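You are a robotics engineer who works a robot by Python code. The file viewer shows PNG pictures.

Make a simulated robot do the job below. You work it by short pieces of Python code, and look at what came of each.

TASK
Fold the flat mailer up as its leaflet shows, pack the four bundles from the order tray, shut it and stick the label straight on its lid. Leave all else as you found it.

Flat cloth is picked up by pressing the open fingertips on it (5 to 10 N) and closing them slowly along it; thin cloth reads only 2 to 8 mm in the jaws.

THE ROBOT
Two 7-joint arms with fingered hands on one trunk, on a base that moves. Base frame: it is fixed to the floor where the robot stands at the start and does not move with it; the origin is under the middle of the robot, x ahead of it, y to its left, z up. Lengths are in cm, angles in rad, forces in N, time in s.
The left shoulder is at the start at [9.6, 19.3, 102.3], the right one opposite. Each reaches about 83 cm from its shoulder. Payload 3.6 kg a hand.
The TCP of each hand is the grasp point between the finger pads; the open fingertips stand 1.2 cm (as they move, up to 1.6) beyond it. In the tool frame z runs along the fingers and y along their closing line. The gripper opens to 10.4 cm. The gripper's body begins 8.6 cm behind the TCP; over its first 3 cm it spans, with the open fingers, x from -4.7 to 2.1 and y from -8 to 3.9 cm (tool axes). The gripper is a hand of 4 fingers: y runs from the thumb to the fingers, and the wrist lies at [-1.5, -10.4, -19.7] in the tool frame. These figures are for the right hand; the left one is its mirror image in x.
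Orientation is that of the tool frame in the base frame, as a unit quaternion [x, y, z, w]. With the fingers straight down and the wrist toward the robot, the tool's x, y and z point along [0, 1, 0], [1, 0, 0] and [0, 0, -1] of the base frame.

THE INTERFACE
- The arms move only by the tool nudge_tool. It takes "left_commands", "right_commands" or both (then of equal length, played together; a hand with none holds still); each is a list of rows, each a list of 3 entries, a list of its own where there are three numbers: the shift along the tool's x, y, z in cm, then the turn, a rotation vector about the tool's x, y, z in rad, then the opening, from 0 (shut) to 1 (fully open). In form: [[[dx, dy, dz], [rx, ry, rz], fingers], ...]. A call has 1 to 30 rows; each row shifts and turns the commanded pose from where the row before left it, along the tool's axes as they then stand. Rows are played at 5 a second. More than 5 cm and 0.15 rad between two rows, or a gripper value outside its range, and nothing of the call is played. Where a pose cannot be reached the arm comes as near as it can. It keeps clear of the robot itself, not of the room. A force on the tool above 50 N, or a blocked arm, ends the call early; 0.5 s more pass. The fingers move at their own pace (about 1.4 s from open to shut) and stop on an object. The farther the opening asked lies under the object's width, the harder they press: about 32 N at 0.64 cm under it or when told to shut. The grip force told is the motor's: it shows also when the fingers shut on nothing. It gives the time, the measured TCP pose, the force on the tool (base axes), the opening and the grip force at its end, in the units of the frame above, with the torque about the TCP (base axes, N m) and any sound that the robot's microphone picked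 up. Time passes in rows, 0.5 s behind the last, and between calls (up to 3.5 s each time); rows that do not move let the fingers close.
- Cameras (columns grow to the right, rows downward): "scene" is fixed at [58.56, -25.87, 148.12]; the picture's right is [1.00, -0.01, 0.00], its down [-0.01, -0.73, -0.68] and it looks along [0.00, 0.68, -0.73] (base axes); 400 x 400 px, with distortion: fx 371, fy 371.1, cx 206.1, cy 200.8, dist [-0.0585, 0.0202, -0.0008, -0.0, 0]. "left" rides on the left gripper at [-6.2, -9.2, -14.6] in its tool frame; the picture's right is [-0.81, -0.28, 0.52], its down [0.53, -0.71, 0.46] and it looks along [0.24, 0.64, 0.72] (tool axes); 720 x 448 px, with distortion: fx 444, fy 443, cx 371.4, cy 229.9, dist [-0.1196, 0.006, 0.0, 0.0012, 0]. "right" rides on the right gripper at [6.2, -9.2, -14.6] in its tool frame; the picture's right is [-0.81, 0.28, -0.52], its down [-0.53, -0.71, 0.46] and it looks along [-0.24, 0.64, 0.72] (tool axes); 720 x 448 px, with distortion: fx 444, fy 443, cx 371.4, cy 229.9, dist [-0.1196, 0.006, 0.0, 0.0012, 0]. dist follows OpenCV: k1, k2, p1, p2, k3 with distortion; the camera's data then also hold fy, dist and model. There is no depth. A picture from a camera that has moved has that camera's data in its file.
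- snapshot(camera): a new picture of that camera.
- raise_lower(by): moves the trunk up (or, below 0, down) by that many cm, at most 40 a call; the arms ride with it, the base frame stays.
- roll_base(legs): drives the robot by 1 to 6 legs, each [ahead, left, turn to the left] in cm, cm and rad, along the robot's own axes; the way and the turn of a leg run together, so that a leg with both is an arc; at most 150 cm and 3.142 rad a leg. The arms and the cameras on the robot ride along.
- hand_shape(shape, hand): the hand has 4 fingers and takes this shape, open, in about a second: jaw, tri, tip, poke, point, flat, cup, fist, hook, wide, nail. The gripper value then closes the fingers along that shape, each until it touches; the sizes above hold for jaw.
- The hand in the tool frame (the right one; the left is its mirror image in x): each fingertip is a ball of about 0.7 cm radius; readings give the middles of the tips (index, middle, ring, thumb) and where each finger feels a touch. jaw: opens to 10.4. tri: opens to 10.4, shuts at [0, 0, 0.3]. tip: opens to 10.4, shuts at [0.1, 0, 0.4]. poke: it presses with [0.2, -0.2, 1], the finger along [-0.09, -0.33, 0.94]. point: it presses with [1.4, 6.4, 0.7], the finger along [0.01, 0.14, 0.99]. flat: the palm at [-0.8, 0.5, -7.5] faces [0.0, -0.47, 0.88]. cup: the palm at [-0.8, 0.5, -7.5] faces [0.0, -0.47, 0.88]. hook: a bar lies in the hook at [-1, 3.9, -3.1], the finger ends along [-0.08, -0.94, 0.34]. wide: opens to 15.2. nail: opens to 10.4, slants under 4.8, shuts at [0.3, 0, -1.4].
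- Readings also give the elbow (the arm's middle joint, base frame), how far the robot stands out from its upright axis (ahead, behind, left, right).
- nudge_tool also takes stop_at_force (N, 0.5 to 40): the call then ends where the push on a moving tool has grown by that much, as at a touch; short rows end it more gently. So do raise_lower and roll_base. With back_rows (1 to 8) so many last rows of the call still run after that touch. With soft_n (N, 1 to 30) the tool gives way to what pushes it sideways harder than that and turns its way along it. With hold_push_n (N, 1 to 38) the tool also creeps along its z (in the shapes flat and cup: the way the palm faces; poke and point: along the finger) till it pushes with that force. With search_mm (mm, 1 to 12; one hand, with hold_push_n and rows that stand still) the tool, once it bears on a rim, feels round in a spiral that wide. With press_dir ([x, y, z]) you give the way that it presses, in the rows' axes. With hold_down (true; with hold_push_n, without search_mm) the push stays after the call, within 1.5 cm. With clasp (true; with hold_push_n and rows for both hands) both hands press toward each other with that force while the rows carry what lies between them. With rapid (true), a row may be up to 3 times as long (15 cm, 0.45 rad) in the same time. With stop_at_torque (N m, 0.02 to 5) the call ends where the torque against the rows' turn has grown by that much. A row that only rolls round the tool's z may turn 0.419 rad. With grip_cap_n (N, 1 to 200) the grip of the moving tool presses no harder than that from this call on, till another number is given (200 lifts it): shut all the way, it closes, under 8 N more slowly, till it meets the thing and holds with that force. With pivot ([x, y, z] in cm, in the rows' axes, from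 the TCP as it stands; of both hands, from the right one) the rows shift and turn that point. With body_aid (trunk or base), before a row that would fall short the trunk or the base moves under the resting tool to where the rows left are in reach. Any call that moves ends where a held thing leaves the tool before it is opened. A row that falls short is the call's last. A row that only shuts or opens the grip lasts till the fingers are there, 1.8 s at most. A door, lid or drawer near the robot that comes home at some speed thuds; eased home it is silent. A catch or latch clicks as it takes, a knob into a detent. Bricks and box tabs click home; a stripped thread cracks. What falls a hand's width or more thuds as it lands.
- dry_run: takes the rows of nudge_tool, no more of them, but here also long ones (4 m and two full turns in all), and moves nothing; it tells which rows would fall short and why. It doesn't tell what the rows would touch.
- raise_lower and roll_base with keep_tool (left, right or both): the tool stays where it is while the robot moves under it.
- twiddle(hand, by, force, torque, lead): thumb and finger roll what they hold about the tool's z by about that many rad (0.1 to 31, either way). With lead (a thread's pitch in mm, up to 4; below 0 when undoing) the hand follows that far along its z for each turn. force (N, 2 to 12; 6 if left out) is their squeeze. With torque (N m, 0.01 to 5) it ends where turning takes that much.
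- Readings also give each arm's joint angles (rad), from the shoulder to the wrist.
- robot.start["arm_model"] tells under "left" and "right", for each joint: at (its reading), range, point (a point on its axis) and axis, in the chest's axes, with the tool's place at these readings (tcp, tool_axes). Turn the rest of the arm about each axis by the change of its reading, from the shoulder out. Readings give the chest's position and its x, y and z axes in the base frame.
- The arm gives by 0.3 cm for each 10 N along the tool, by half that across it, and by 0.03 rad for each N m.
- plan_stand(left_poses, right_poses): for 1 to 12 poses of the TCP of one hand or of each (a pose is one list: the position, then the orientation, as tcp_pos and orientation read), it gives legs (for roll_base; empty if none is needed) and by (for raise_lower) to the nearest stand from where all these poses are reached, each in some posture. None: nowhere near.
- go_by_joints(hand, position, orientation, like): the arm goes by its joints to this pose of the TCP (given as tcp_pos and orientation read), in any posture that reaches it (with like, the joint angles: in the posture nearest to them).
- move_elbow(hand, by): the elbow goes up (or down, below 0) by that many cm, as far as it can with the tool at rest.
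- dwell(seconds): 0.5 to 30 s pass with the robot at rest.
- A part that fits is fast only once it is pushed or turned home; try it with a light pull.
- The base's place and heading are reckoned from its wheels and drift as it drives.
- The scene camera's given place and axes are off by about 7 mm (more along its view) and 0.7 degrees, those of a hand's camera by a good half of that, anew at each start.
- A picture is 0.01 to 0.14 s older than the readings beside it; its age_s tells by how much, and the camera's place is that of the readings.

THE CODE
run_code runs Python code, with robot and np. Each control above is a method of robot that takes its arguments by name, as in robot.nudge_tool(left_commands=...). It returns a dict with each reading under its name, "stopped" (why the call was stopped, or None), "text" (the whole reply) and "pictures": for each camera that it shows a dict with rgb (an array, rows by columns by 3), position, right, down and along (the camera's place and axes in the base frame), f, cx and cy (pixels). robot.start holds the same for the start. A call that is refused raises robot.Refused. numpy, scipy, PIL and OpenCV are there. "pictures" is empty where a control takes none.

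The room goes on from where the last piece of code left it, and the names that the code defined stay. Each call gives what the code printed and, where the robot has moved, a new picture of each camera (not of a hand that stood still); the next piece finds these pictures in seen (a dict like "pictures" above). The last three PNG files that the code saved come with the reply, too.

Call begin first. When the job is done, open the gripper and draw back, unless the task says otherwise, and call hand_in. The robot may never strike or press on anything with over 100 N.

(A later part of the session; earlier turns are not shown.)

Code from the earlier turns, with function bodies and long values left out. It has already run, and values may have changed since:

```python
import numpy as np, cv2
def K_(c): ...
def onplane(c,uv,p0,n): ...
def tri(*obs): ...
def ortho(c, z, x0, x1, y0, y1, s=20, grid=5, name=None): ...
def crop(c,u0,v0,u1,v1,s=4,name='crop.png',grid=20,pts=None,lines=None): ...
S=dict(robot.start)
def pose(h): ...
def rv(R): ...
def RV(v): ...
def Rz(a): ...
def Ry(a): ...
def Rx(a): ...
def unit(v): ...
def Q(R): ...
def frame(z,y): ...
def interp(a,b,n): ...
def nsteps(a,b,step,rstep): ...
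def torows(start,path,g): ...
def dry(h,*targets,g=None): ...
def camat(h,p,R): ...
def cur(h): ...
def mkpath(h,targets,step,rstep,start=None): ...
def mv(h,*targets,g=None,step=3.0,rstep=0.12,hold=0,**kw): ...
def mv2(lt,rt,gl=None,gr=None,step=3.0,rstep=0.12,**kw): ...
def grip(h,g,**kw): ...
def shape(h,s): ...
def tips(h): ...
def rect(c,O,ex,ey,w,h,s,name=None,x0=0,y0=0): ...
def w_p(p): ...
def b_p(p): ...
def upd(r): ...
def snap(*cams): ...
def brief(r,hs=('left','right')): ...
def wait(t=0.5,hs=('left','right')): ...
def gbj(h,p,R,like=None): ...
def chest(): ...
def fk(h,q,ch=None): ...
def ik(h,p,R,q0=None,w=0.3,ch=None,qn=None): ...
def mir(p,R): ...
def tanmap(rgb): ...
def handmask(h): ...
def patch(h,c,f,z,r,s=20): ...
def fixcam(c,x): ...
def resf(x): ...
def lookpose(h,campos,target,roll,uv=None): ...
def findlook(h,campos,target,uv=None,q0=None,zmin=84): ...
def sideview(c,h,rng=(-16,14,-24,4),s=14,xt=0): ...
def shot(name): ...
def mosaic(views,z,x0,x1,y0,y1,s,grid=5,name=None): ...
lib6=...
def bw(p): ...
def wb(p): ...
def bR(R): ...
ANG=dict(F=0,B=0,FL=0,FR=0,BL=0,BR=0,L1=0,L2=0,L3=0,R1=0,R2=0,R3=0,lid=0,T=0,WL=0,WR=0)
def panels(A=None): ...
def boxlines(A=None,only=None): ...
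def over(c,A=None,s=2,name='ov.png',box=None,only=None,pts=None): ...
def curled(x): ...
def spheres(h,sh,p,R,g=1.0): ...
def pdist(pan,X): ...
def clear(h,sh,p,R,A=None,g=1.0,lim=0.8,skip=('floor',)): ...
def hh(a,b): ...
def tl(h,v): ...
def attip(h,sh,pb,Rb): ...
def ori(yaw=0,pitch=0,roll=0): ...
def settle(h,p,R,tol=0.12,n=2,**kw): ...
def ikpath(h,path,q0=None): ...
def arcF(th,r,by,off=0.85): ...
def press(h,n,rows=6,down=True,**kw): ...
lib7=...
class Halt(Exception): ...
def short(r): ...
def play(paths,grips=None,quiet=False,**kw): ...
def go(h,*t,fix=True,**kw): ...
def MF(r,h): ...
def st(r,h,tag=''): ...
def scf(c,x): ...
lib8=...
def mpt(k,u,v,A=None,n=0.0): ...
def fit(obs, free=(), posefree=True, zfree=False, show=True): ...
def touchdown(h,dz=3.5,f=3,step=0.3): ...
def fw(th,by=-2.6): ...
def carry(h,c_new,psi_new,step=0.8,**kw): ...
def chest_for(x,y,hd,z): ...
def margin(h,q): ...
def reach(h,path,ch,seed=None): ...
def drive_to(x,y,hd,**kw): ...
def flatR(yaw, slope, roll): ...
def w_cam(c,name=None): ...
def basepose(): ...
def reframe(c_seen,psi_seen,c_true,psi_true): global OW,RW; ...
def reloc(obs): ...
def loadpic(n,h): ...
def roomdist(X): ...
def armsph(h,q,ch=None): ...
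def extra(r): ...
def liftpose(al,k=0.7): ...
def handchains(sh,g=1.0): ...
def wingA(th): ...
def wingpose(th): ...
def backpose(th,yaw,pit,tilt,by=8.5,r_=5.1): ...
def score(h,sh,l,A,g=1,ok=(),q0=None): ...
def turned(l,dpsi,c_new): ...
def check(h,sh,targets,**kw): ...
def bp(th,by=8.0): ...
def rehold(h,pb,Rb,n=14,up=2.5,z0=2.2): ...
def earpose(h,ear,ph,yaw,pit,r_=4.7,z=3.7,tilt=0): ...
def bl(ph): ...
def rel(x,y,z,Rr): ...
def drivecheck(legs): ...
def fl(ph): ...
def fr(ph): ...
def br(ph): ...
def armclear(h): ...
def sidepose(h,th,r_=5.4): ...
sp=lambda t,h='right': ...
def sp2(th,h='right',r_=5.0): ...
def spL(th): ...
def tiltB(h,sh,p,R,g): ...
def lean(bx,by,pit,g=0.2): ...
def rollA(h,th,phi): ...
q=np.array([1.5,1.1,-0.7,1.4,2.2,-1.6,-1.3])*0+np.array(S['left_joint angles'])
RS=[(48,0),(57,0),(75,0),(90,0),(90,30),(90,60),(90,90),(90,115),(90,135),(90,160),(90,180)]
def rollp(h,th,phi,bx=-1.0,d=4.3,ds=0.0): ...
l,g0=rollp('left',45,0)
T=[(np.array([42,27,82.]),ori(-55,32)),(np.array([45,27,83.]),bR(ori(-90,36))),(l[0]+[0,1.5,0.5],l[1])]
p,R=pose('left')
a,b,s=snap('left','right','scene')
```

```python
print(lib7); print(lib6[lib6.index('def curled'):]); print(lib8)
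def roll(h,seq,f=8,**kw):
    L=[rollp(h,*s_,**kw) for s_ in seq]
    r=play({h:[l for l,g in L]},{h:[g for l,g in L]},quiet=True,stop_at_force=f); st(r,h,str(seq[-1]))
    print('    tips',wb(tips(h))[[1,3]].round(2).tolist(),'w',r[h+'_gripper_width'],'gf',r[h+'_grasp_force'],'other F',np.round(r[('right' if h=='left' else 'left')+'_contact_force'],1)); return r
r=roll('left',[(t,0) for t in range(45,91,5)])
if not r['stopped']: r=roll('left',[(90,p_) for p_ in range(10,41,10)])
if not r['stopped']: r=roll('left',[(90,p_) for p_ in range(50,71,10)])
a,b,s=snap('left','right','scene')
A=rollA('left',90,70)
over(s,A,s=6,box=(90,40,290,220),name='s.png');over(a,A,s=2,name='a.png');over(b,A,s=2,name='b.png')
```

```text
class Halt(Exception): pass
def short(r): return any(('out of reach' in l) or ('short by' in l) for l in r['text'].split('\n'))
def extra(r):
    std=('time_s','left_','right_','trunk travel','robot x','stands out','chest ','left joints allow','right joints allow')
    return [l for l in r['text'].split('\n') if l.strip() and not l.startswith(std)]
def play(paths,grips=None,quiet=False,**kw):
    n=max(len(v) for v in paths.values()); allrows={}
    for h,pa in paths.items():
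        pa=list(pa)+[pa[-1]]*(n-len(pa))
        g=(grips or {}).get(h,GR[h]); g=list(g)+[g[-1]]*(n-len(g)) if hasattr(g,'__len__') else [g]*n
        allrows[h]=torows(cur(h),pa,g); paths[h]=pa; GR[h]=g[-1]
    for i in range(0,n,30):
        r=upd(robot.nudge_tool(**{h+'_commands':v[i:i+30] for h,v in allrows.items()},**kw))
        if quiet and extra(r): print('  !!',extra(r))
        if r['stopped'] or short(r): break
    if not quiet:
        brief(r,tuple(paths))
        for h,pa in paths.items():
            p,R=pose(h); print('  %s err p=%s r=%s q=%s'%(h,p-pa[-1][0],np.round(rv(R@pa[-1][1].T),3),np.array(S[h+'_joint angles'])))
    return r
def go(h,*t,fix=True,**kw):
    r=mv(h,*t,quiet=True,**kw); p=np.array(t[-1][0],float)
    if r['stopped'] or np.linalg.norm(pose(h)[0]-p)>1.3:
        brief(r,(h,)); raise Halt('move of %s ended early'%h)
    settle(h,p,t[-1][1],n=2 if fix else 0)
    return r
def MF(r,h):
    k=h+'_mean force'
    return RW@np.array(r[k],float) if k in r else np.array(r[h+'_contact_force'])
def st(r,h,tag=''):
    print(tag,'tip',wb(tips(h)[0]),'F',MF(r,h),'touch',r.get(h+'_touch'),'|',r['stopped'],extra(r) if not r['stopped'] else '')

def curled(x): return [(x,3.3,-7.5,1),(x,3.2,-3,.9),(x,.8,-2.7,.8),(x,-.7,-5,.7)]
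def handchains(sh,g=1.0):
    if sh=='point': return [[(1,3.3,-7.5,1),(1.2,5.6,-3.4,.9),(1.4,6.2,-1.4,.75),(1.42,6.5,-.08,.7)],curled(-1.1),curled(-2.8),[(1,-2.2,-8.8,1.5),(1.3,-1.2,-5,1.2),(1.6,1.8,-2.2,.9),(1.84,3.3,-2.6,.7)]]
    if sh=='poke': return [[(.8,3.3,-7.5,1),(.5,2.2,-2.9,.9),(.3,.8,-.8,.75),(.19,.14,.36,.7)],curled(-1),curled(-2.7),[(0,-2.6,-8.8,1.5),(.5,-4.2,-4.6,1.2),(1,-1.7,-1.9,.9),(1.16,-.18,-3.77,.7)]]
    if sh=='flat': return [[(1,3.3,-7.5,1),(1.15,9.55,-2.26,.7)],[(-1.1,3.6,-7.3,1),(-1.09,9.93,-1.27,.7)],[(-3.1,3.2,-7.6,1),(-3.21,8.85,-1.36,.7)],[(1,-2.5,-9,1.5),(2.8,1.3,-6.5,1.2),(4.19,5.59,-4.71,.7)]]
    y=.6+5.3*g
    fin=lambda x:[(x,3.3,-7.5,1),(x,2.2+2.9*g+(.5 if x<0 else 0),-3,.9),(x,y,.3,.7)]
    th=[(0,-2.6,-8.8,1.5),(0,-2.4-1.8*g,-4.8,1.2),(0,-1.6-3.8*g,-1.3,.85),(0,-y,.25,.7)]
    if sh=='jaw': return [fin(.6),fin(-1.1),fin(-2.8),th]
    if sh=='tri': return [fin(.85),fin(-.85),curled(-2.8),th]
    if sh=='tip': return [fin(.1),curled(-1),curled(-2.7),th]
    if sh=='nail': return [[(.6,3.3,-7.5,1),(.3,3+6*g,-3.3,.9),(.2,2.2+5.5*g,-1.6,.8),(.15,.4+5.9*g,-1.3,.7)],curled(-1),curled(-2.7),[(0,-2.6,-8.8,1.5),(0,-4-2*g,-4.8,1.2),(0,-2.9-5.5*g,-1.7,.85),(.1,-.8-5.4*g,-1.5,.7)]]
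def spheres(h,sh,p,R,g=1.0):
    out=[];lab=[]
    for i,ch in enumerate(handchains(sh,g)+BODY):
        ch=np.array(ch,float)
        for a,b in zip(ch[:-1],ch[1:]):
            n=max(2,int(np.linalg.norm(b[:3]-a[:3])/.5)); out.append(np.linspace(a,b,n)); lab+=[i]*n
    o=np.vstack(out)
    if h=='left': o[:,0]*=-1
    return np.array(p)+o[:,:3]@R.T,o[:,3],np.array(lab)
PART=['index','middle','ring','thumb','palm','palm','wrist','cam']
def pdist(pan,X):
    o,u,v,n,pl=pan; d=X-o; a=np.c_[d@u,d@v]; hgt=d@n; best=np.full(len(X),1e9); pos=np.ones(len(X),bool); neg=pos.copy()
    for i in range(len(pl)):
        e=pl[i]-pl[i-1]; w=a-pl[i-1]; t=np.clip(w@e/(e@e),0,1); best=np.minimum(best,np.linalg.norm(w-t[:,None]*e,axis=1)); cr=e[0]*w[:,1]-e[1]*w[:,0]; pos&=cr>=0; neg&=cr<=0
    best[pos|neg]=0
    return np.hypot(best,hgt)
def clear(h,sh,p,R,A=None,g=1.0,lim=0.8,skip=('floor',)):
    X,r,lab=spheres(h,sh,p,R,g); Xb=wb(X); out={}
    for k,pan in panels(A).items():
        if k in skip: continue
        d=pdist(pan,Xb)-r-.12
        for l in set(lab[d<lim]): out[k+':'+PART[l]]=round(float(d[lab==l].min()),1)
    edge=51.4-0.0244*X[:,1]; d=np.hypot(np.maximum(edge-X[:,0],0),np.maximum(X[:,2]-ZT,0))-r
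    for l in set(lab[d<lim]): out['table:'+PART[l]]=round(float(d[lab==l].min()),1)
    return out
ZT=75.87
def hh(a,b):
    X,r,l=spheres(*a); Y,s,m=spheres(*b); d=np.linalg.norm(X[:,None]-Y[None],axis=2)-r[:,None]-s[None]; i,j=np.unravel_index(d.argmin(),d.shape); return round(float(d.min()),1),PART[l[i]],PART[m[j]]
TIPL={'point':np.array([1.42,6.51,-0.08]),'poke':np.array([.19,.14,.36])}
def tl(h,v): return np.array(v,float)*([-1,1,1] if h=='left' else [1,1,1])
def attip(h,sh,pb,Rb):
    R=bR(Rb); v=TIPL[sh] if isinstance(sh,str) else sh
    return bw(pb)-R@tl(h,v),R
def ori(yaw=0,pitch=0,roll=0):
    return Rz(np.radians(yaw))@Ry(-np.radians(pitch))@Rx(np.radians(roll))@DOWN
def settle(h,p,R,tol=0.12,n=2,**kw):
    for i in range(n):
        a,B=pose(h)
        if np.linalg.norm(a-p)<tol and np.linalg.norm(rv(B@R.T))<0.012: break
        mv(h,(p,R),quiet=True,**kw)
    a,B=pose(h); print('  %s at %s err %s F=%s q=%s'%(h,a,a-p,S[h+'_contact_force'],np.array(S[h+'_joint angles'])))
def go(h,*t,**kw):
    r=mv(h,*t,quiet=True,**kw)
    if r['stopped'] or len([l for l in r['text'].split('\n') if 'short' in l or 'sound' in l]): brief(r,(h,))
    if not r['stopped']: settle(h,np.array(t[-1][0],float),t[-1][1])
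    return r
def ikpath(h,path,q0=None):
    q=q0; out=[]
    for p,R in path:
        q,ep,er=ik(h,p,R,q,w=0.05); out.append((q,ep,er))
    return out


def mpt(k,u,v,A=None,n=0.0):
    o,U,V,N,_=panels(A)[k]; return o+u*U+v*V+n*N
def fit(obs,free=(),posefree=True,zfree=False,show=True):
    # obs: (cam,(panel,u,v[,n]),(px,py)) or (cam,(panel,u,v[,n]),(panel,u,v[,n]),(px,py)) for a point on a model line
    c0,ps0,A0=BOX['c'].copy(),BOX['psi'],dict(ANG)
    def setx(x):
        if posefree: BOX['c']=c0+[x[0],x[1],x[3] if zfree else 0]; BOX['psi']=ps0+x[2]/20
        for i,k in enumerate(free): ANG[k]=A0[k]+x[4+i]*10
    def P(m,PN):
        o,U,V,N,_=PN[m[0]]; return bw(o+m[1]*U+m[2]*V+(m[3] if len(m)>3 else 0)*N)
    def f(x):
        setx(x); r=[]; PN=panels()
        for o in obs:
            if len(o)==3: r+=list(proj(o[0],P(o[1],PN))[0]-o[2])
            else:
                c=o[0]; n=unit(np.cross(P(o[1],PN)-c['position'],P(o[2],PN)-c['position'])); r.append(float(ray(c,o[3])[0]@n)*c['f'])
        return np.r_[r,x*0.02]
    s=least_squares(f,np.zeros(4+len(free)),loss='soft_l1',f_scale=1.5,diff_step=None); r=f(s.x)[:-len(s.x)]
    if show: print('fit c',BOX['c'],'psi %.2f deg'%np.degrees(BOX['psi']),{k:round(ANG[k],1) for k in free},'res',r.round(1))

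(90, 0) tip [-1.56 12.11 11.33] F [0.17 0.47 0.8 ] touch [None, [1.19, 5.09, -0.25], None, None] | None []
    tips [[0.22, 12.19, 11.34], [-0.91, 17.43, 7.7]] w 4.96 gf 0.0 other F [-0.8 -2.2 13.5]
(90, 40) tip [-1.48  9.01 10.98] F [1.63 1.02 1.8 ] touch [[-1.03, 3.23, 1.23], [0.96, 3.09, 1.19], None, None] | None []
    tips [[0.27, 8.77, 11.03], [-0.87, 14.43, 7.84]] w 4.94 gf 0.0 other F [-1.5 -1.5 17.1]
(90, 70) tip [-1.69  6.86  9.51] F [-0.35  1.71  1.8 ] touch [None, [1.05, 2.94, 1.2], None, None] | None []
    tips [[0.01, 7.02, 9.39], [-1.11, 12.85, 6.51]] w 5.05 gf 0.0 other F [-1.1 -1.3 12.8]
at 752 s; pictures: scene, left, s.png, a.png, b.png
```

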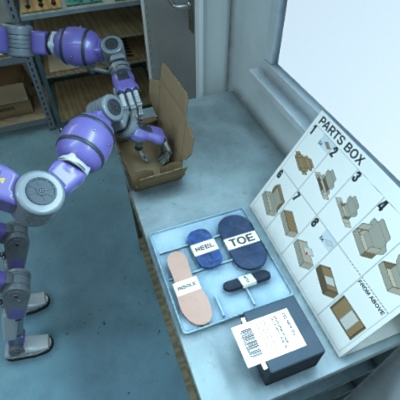

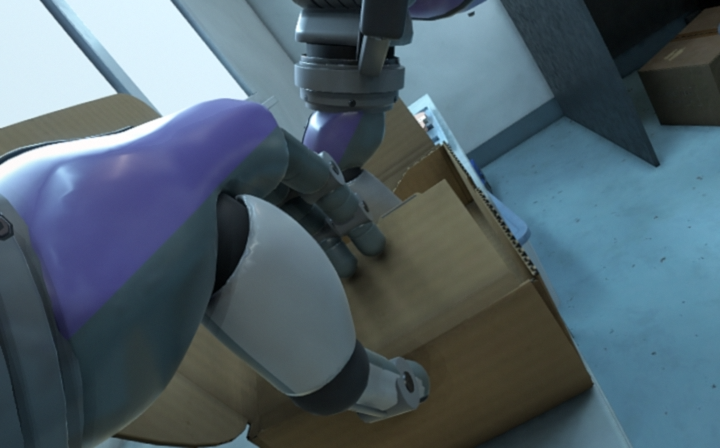

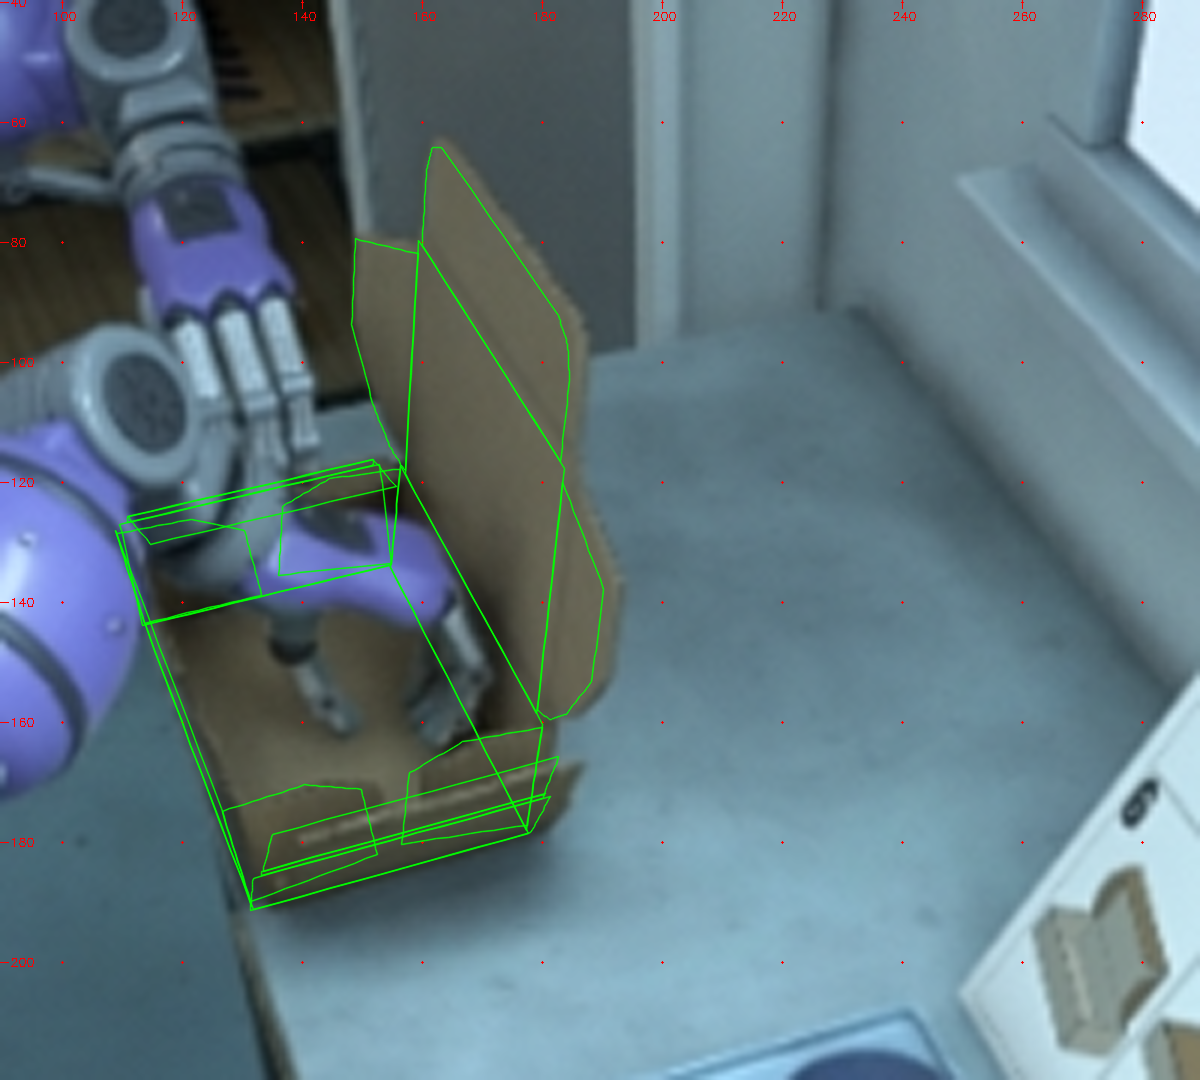

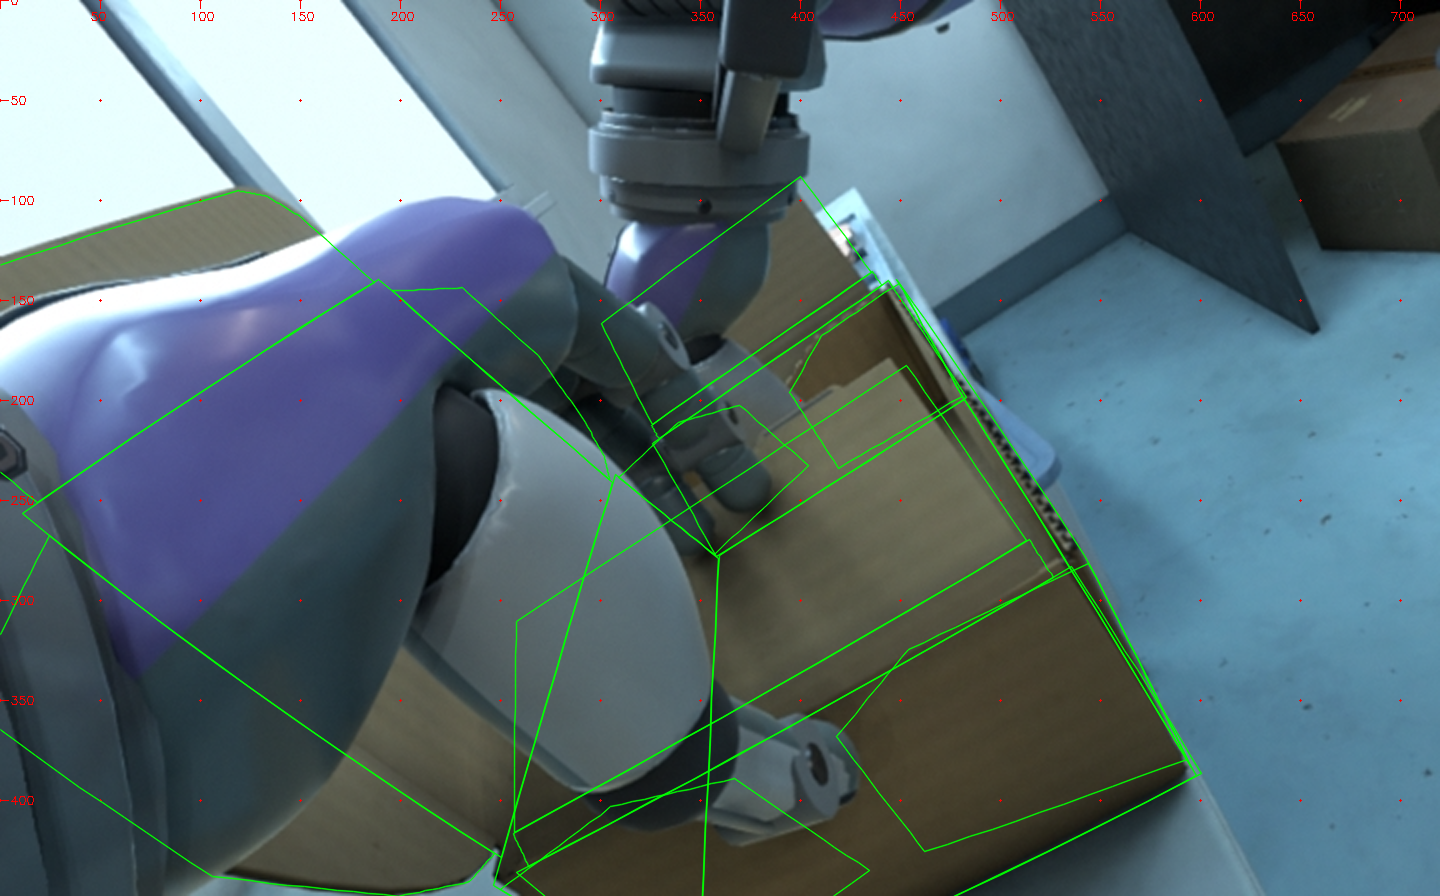

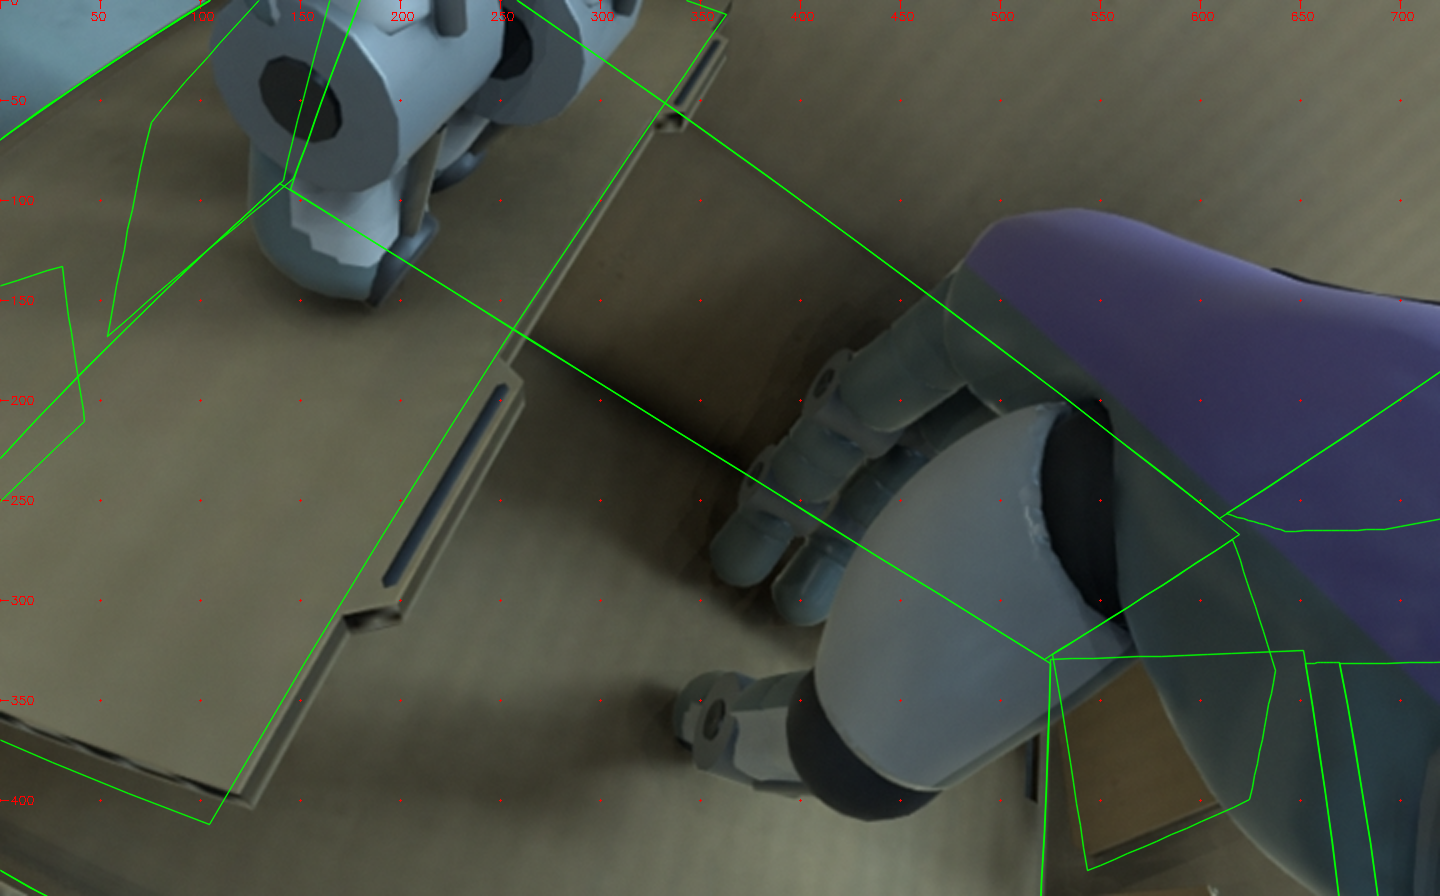

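```python
r=upd(robot.nudge_tool(right_commands=[[[0,0,0],[-0.03,0,0],0.2]]*5+[[[0,0,0],[0,0,0],0.2]]*3,hold_push_n=14,hold_down=True,pivot=[0,-1.84,0.3])); brief(r,('right',)); print(wb(tips('right')))
ANG['B']=87
r=roll('left',[(90,p_) for p_ in (78,85,90)])
if not r['stopped']: r=roll('left',[(90,p_) for p_ in (100,115)])
a,b,s=snap('left','right','scene')
A=rollA('left',90,115)
over(s,A,s=6,box=(90,40,290,220),name='s.png');over(a,A,s=2,name='a.png');over(b,A,s=2,name='b.png')
```

```text
t=754.1 stop=None
  right p=[60.02 -1.27 77.8 ] F=[-2.42 -0.84 11.6 ] T=[0.02 0.26 0.04] w=2.24 gf=0.0
  ! left_mean force: [-0.64, 0.62, 1.64]
  ! left_touch: [[-1.02, 3.27, 1.23], [1.05, 3.08, 1.18], -, -]
  ! right_mean force: [-1.25, -2.33, 14.26]
  ! right_touch: [-, -, -, [0.46, -2.09, 1.22]]
  ! stops so far: 1
[[ 3.76 -1.05  1.65]
 [ 3.79 -2.79  1.67]
 [ 3.64 -4.38  2.15]
 [ 0.22 -1.5   1.25]]
(90, 90) tip [-1.57  6.17  7.79] F [0.02 0.95 1.9 ] touch [None, [1.22, 3.03, 1.19], None, None] | None []
    tips [[0.19, 6.14, 7.73], [-0.92, 12.06, 5.03]] w 4.98 gf 0.0 other F [-2.1 -2.1 14.9]
(90, 115) tip [-1.64  6.67  5.87] F [-0.93  2.77  5.1 ] touch [[-0.71, 2.6, 1.02], [1.1, 2.66, 1.14], None, [0.03, -2.08, 0.37]] | None []
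    tips [[0.06, 6.56, 5.86], [-1.1, 11.99, 4.53]] w 4.22 gf 1.9 other F [-1.4 -1.8 13. ]
at 756 s; pictures: scene, right, left, s.png, a.png, b.png
```

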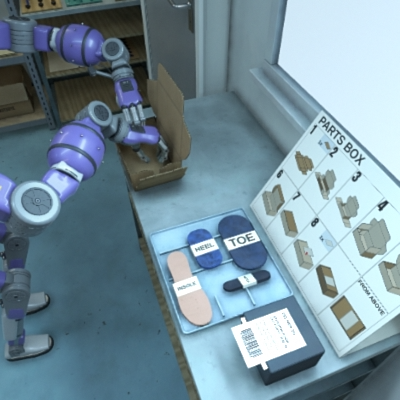

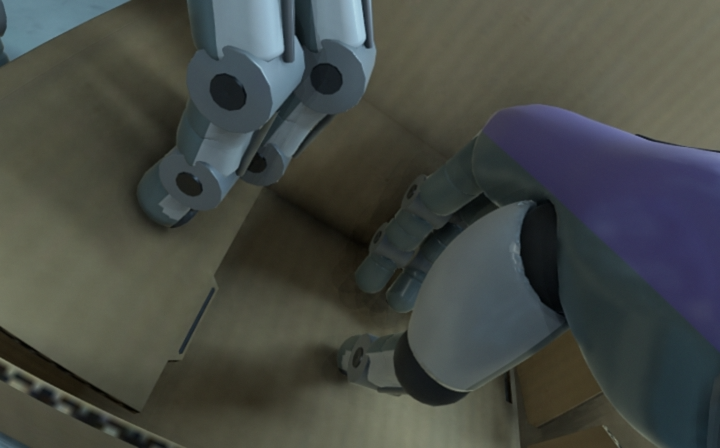

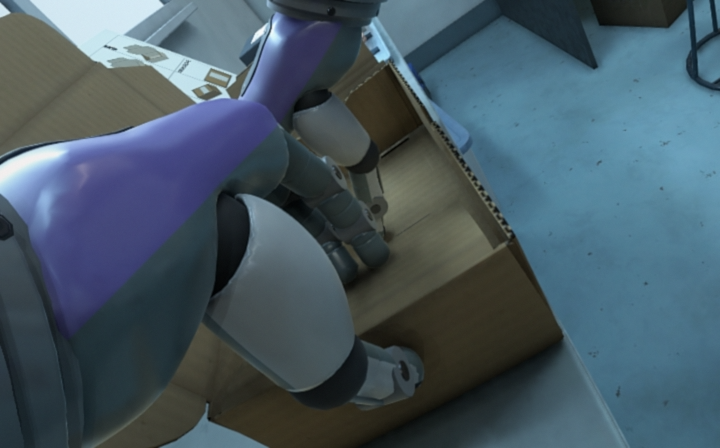

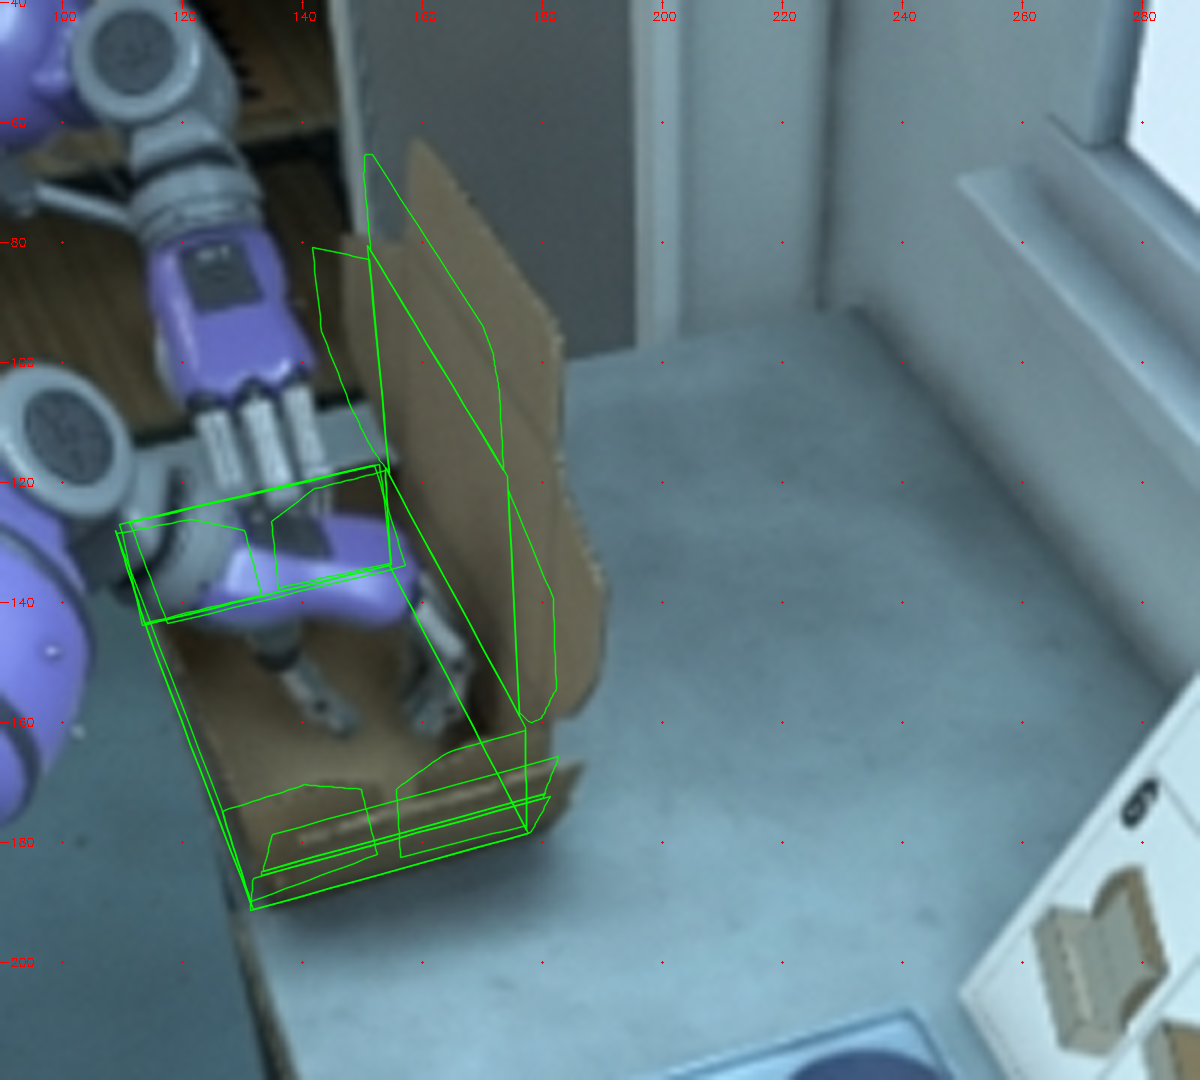

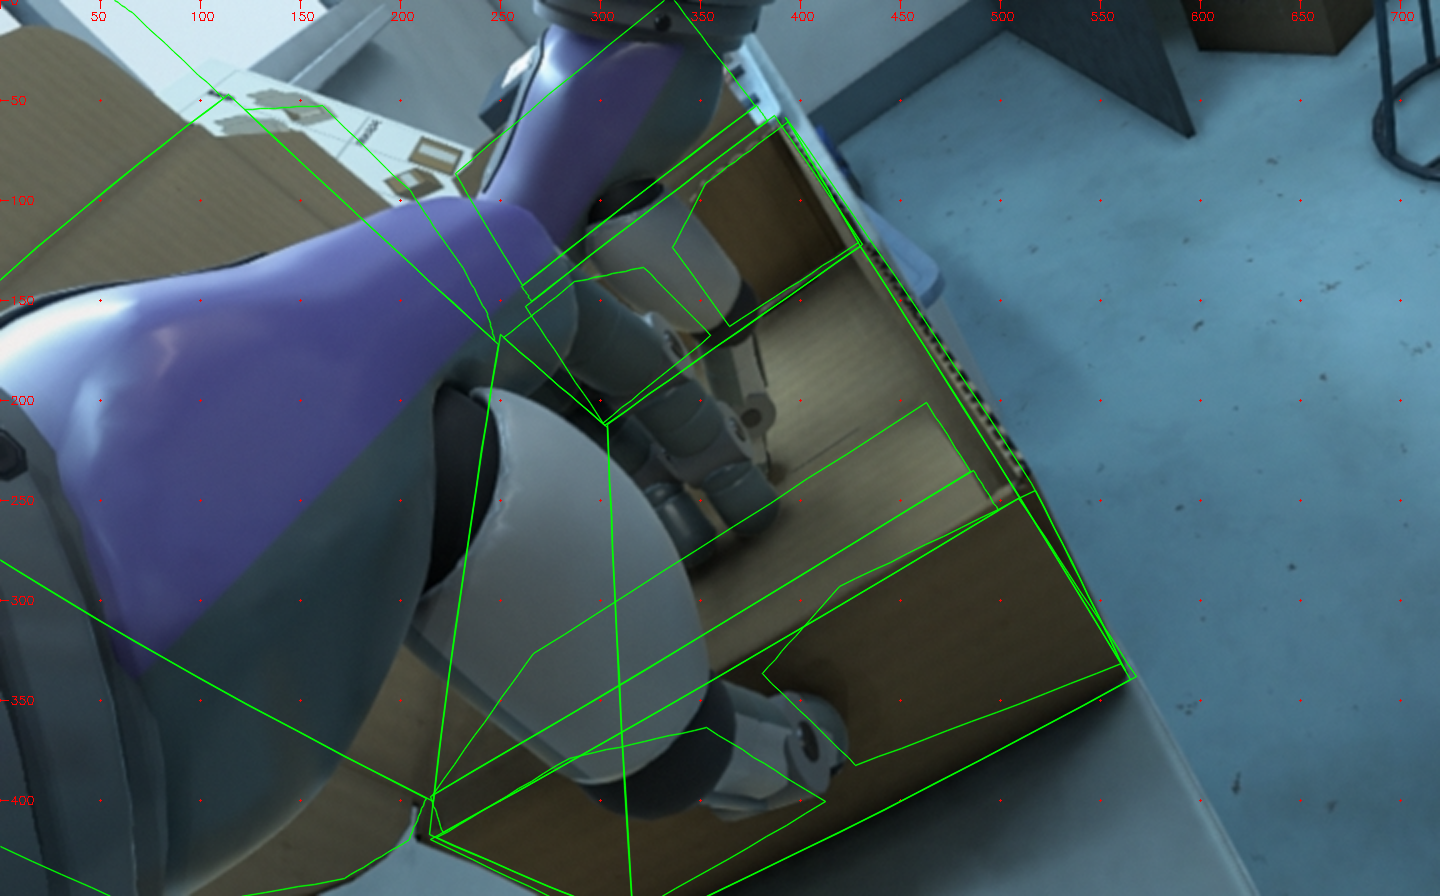

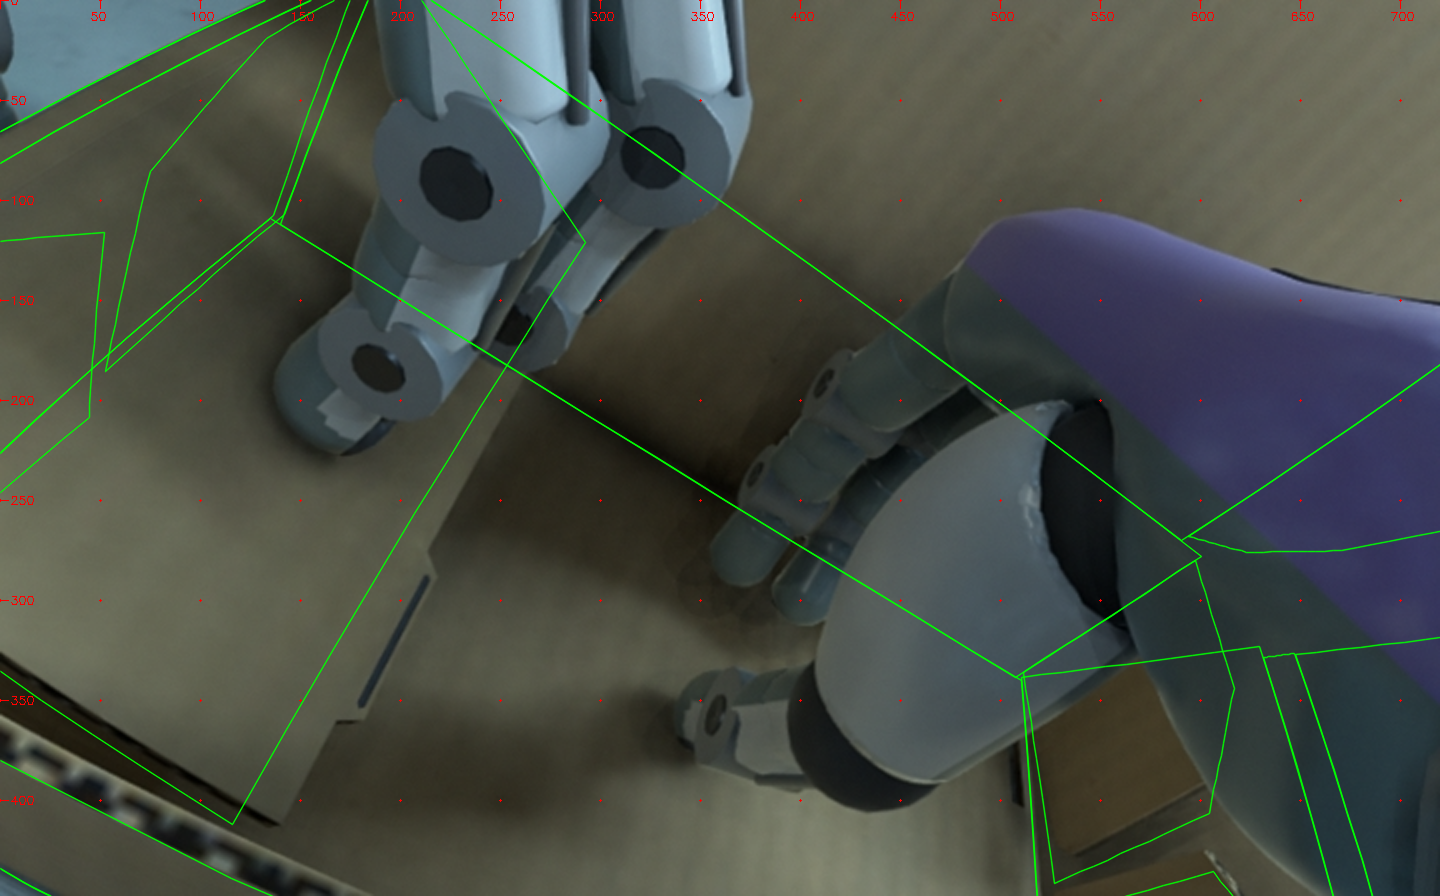

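```python
ANG['B']=82
r=roll('left',[(90,p_) for p_ in (128,138)])
if not r['stopped']: r=roll('left',[(90,p_) for p_ in (146,154)])
a,b,s=snap('left','right','scene')
A=rollA('left',90,154);A['L2']=90;A['L3']=64
over(a,A,s=2,name='a.png');over(b,A,s=2,name='b.png')
```

```text
(90, 138) tip [-1.62  7.11  4.31] F [-0.54  1.46  4.9 ] touch [[-0.58, 2.02, 0.67], None, None, [0.02, -1.93, 0.28]] | None []
    tips [[0.14, 6.89, 4.29], [-0.94, 12.07, 4.14]] w 3.8 gf 6.1 other F [-2.4 -1.5 14. ]
(90, 154) tip [-1.46  8.18  3.18] F [-1.86  5.85  7.  ] touch [[-0.65, 1.42, 0.59], None, None, [0.07, -1.4, 0.26]] | None []
    tips [[0.38, 7.95, 3.18], [-0.81, 11.82, 3.22]] w 3.09 gf 9.9 other F [-0.8 -1.4 12.7]
at 758 s; pictures: scene, left, a.png, b.png
```

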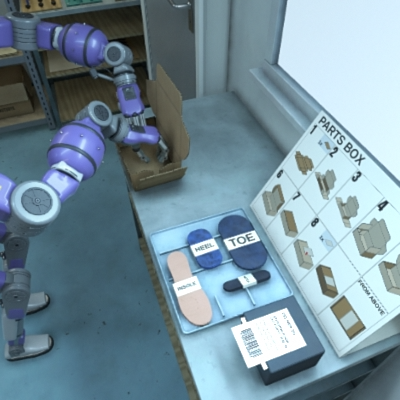

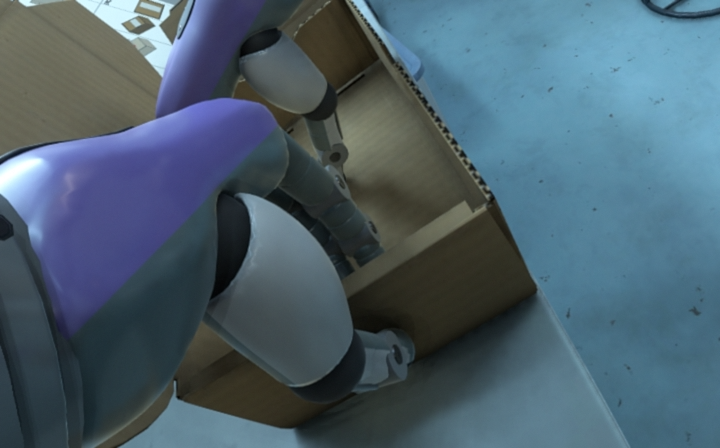

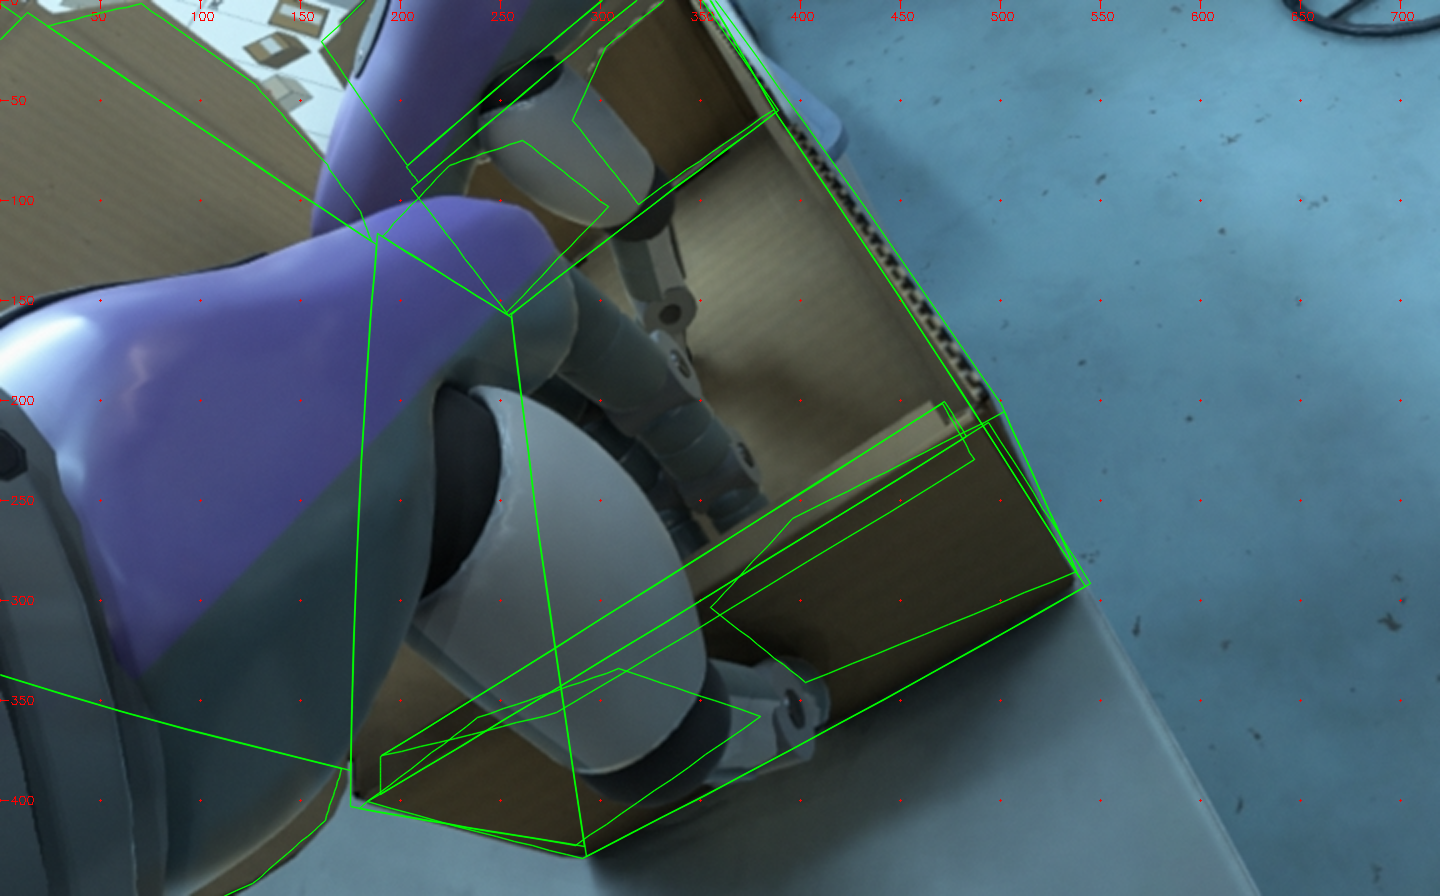

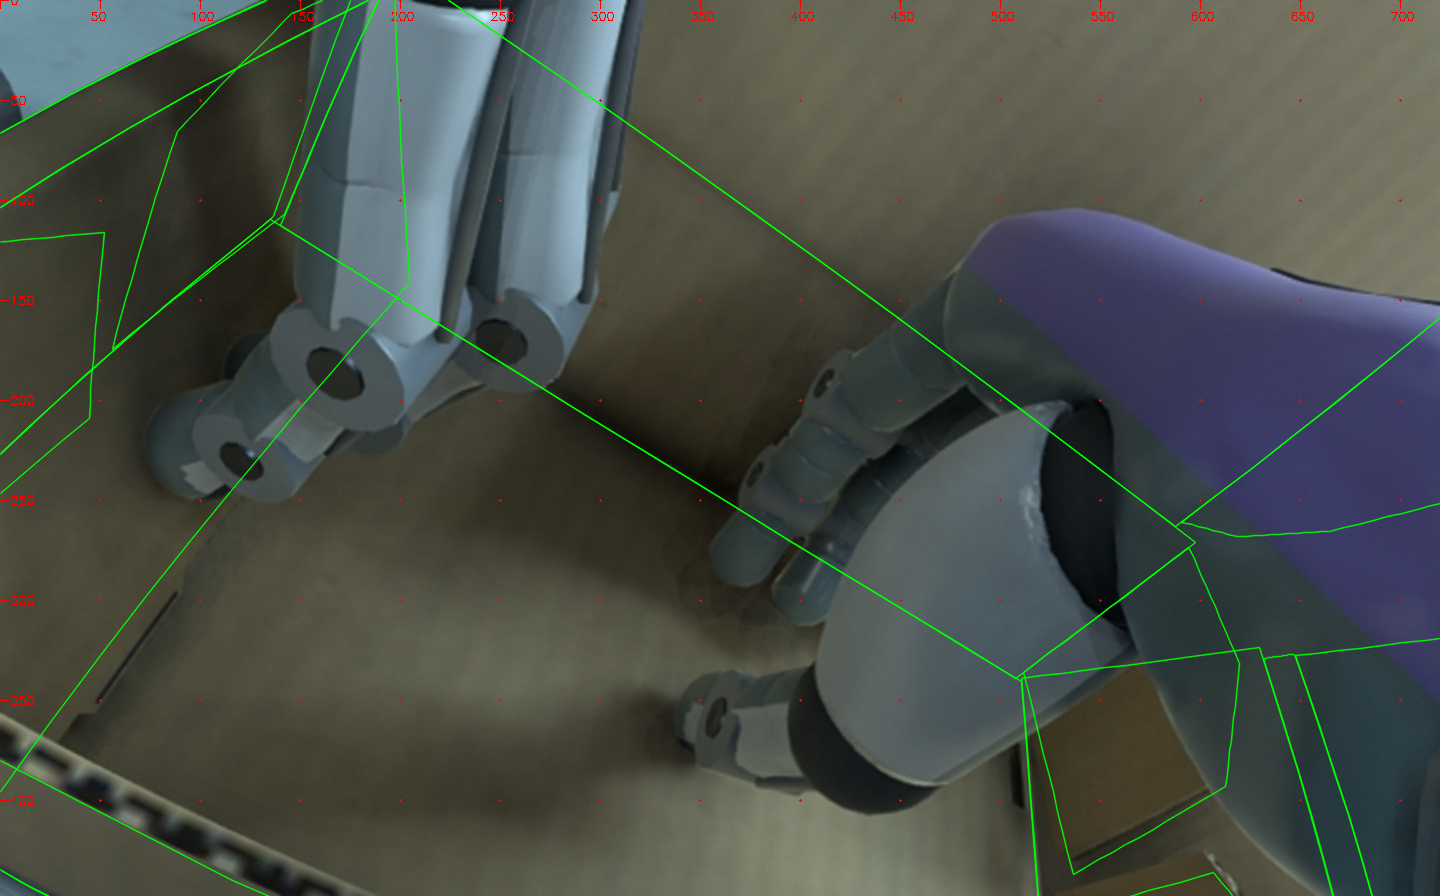

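```python
def pinch(h,thumb_by,z,w,cap,n=2,f=10,bx=-1.0):
    sg=1 if h=='left' else -1
    D=w+1.5; Rw=bR(ori(-sg*90,0)); p1=bw([bx,sg*(thumb_by-D/2-0.05),z+0.33])
    pa=interp(pose(h),(p1,Rw),n)
    r=play({h:pa},{h:[max(w,0)/10.4]*n},quiet=True,stop_at_force=f,grip_cap_n=cap); st(r,h,'pinch w=%.1f'%w)
    print('    tips',wb(tips(h))[[0,1,3]].round(2).tolist(),'w',r[h+'_gripper_width'],'gf',r[h+'_grasp_force'],'other F',np.round(r[('right' if h=='left' else 'left')+'_contact_force'],1)); return r
r=pinch('left',12.0,2.8,2.0,18)
a,b,s=snap('left','right','scene')
A=rollA('left',90,165);A['L2']=90;A['L3']=75
over(a,A,s=2,name='a.png');over(b,A,s=2,name='b.png')
```

```text
pinch w=2.0 tip [-1.53  8.73  2.96] F [-0.59  7.95 10.8 ] touch [[-0.57, 1.14, 0.41], [1.06, 1.1, 0.43], None, [0.08, -1.1, 0.13]] | None []
    tips [[-1.53, 8.73, 2.96], [0.18, 8.72, 3.04], [-0.79, 11.93, 3.21]] w 2.41 gf 17.9 other F [-1.3 -1.3 12.6]
at 759 s; pictures: scene, left, a.png, b.png
```

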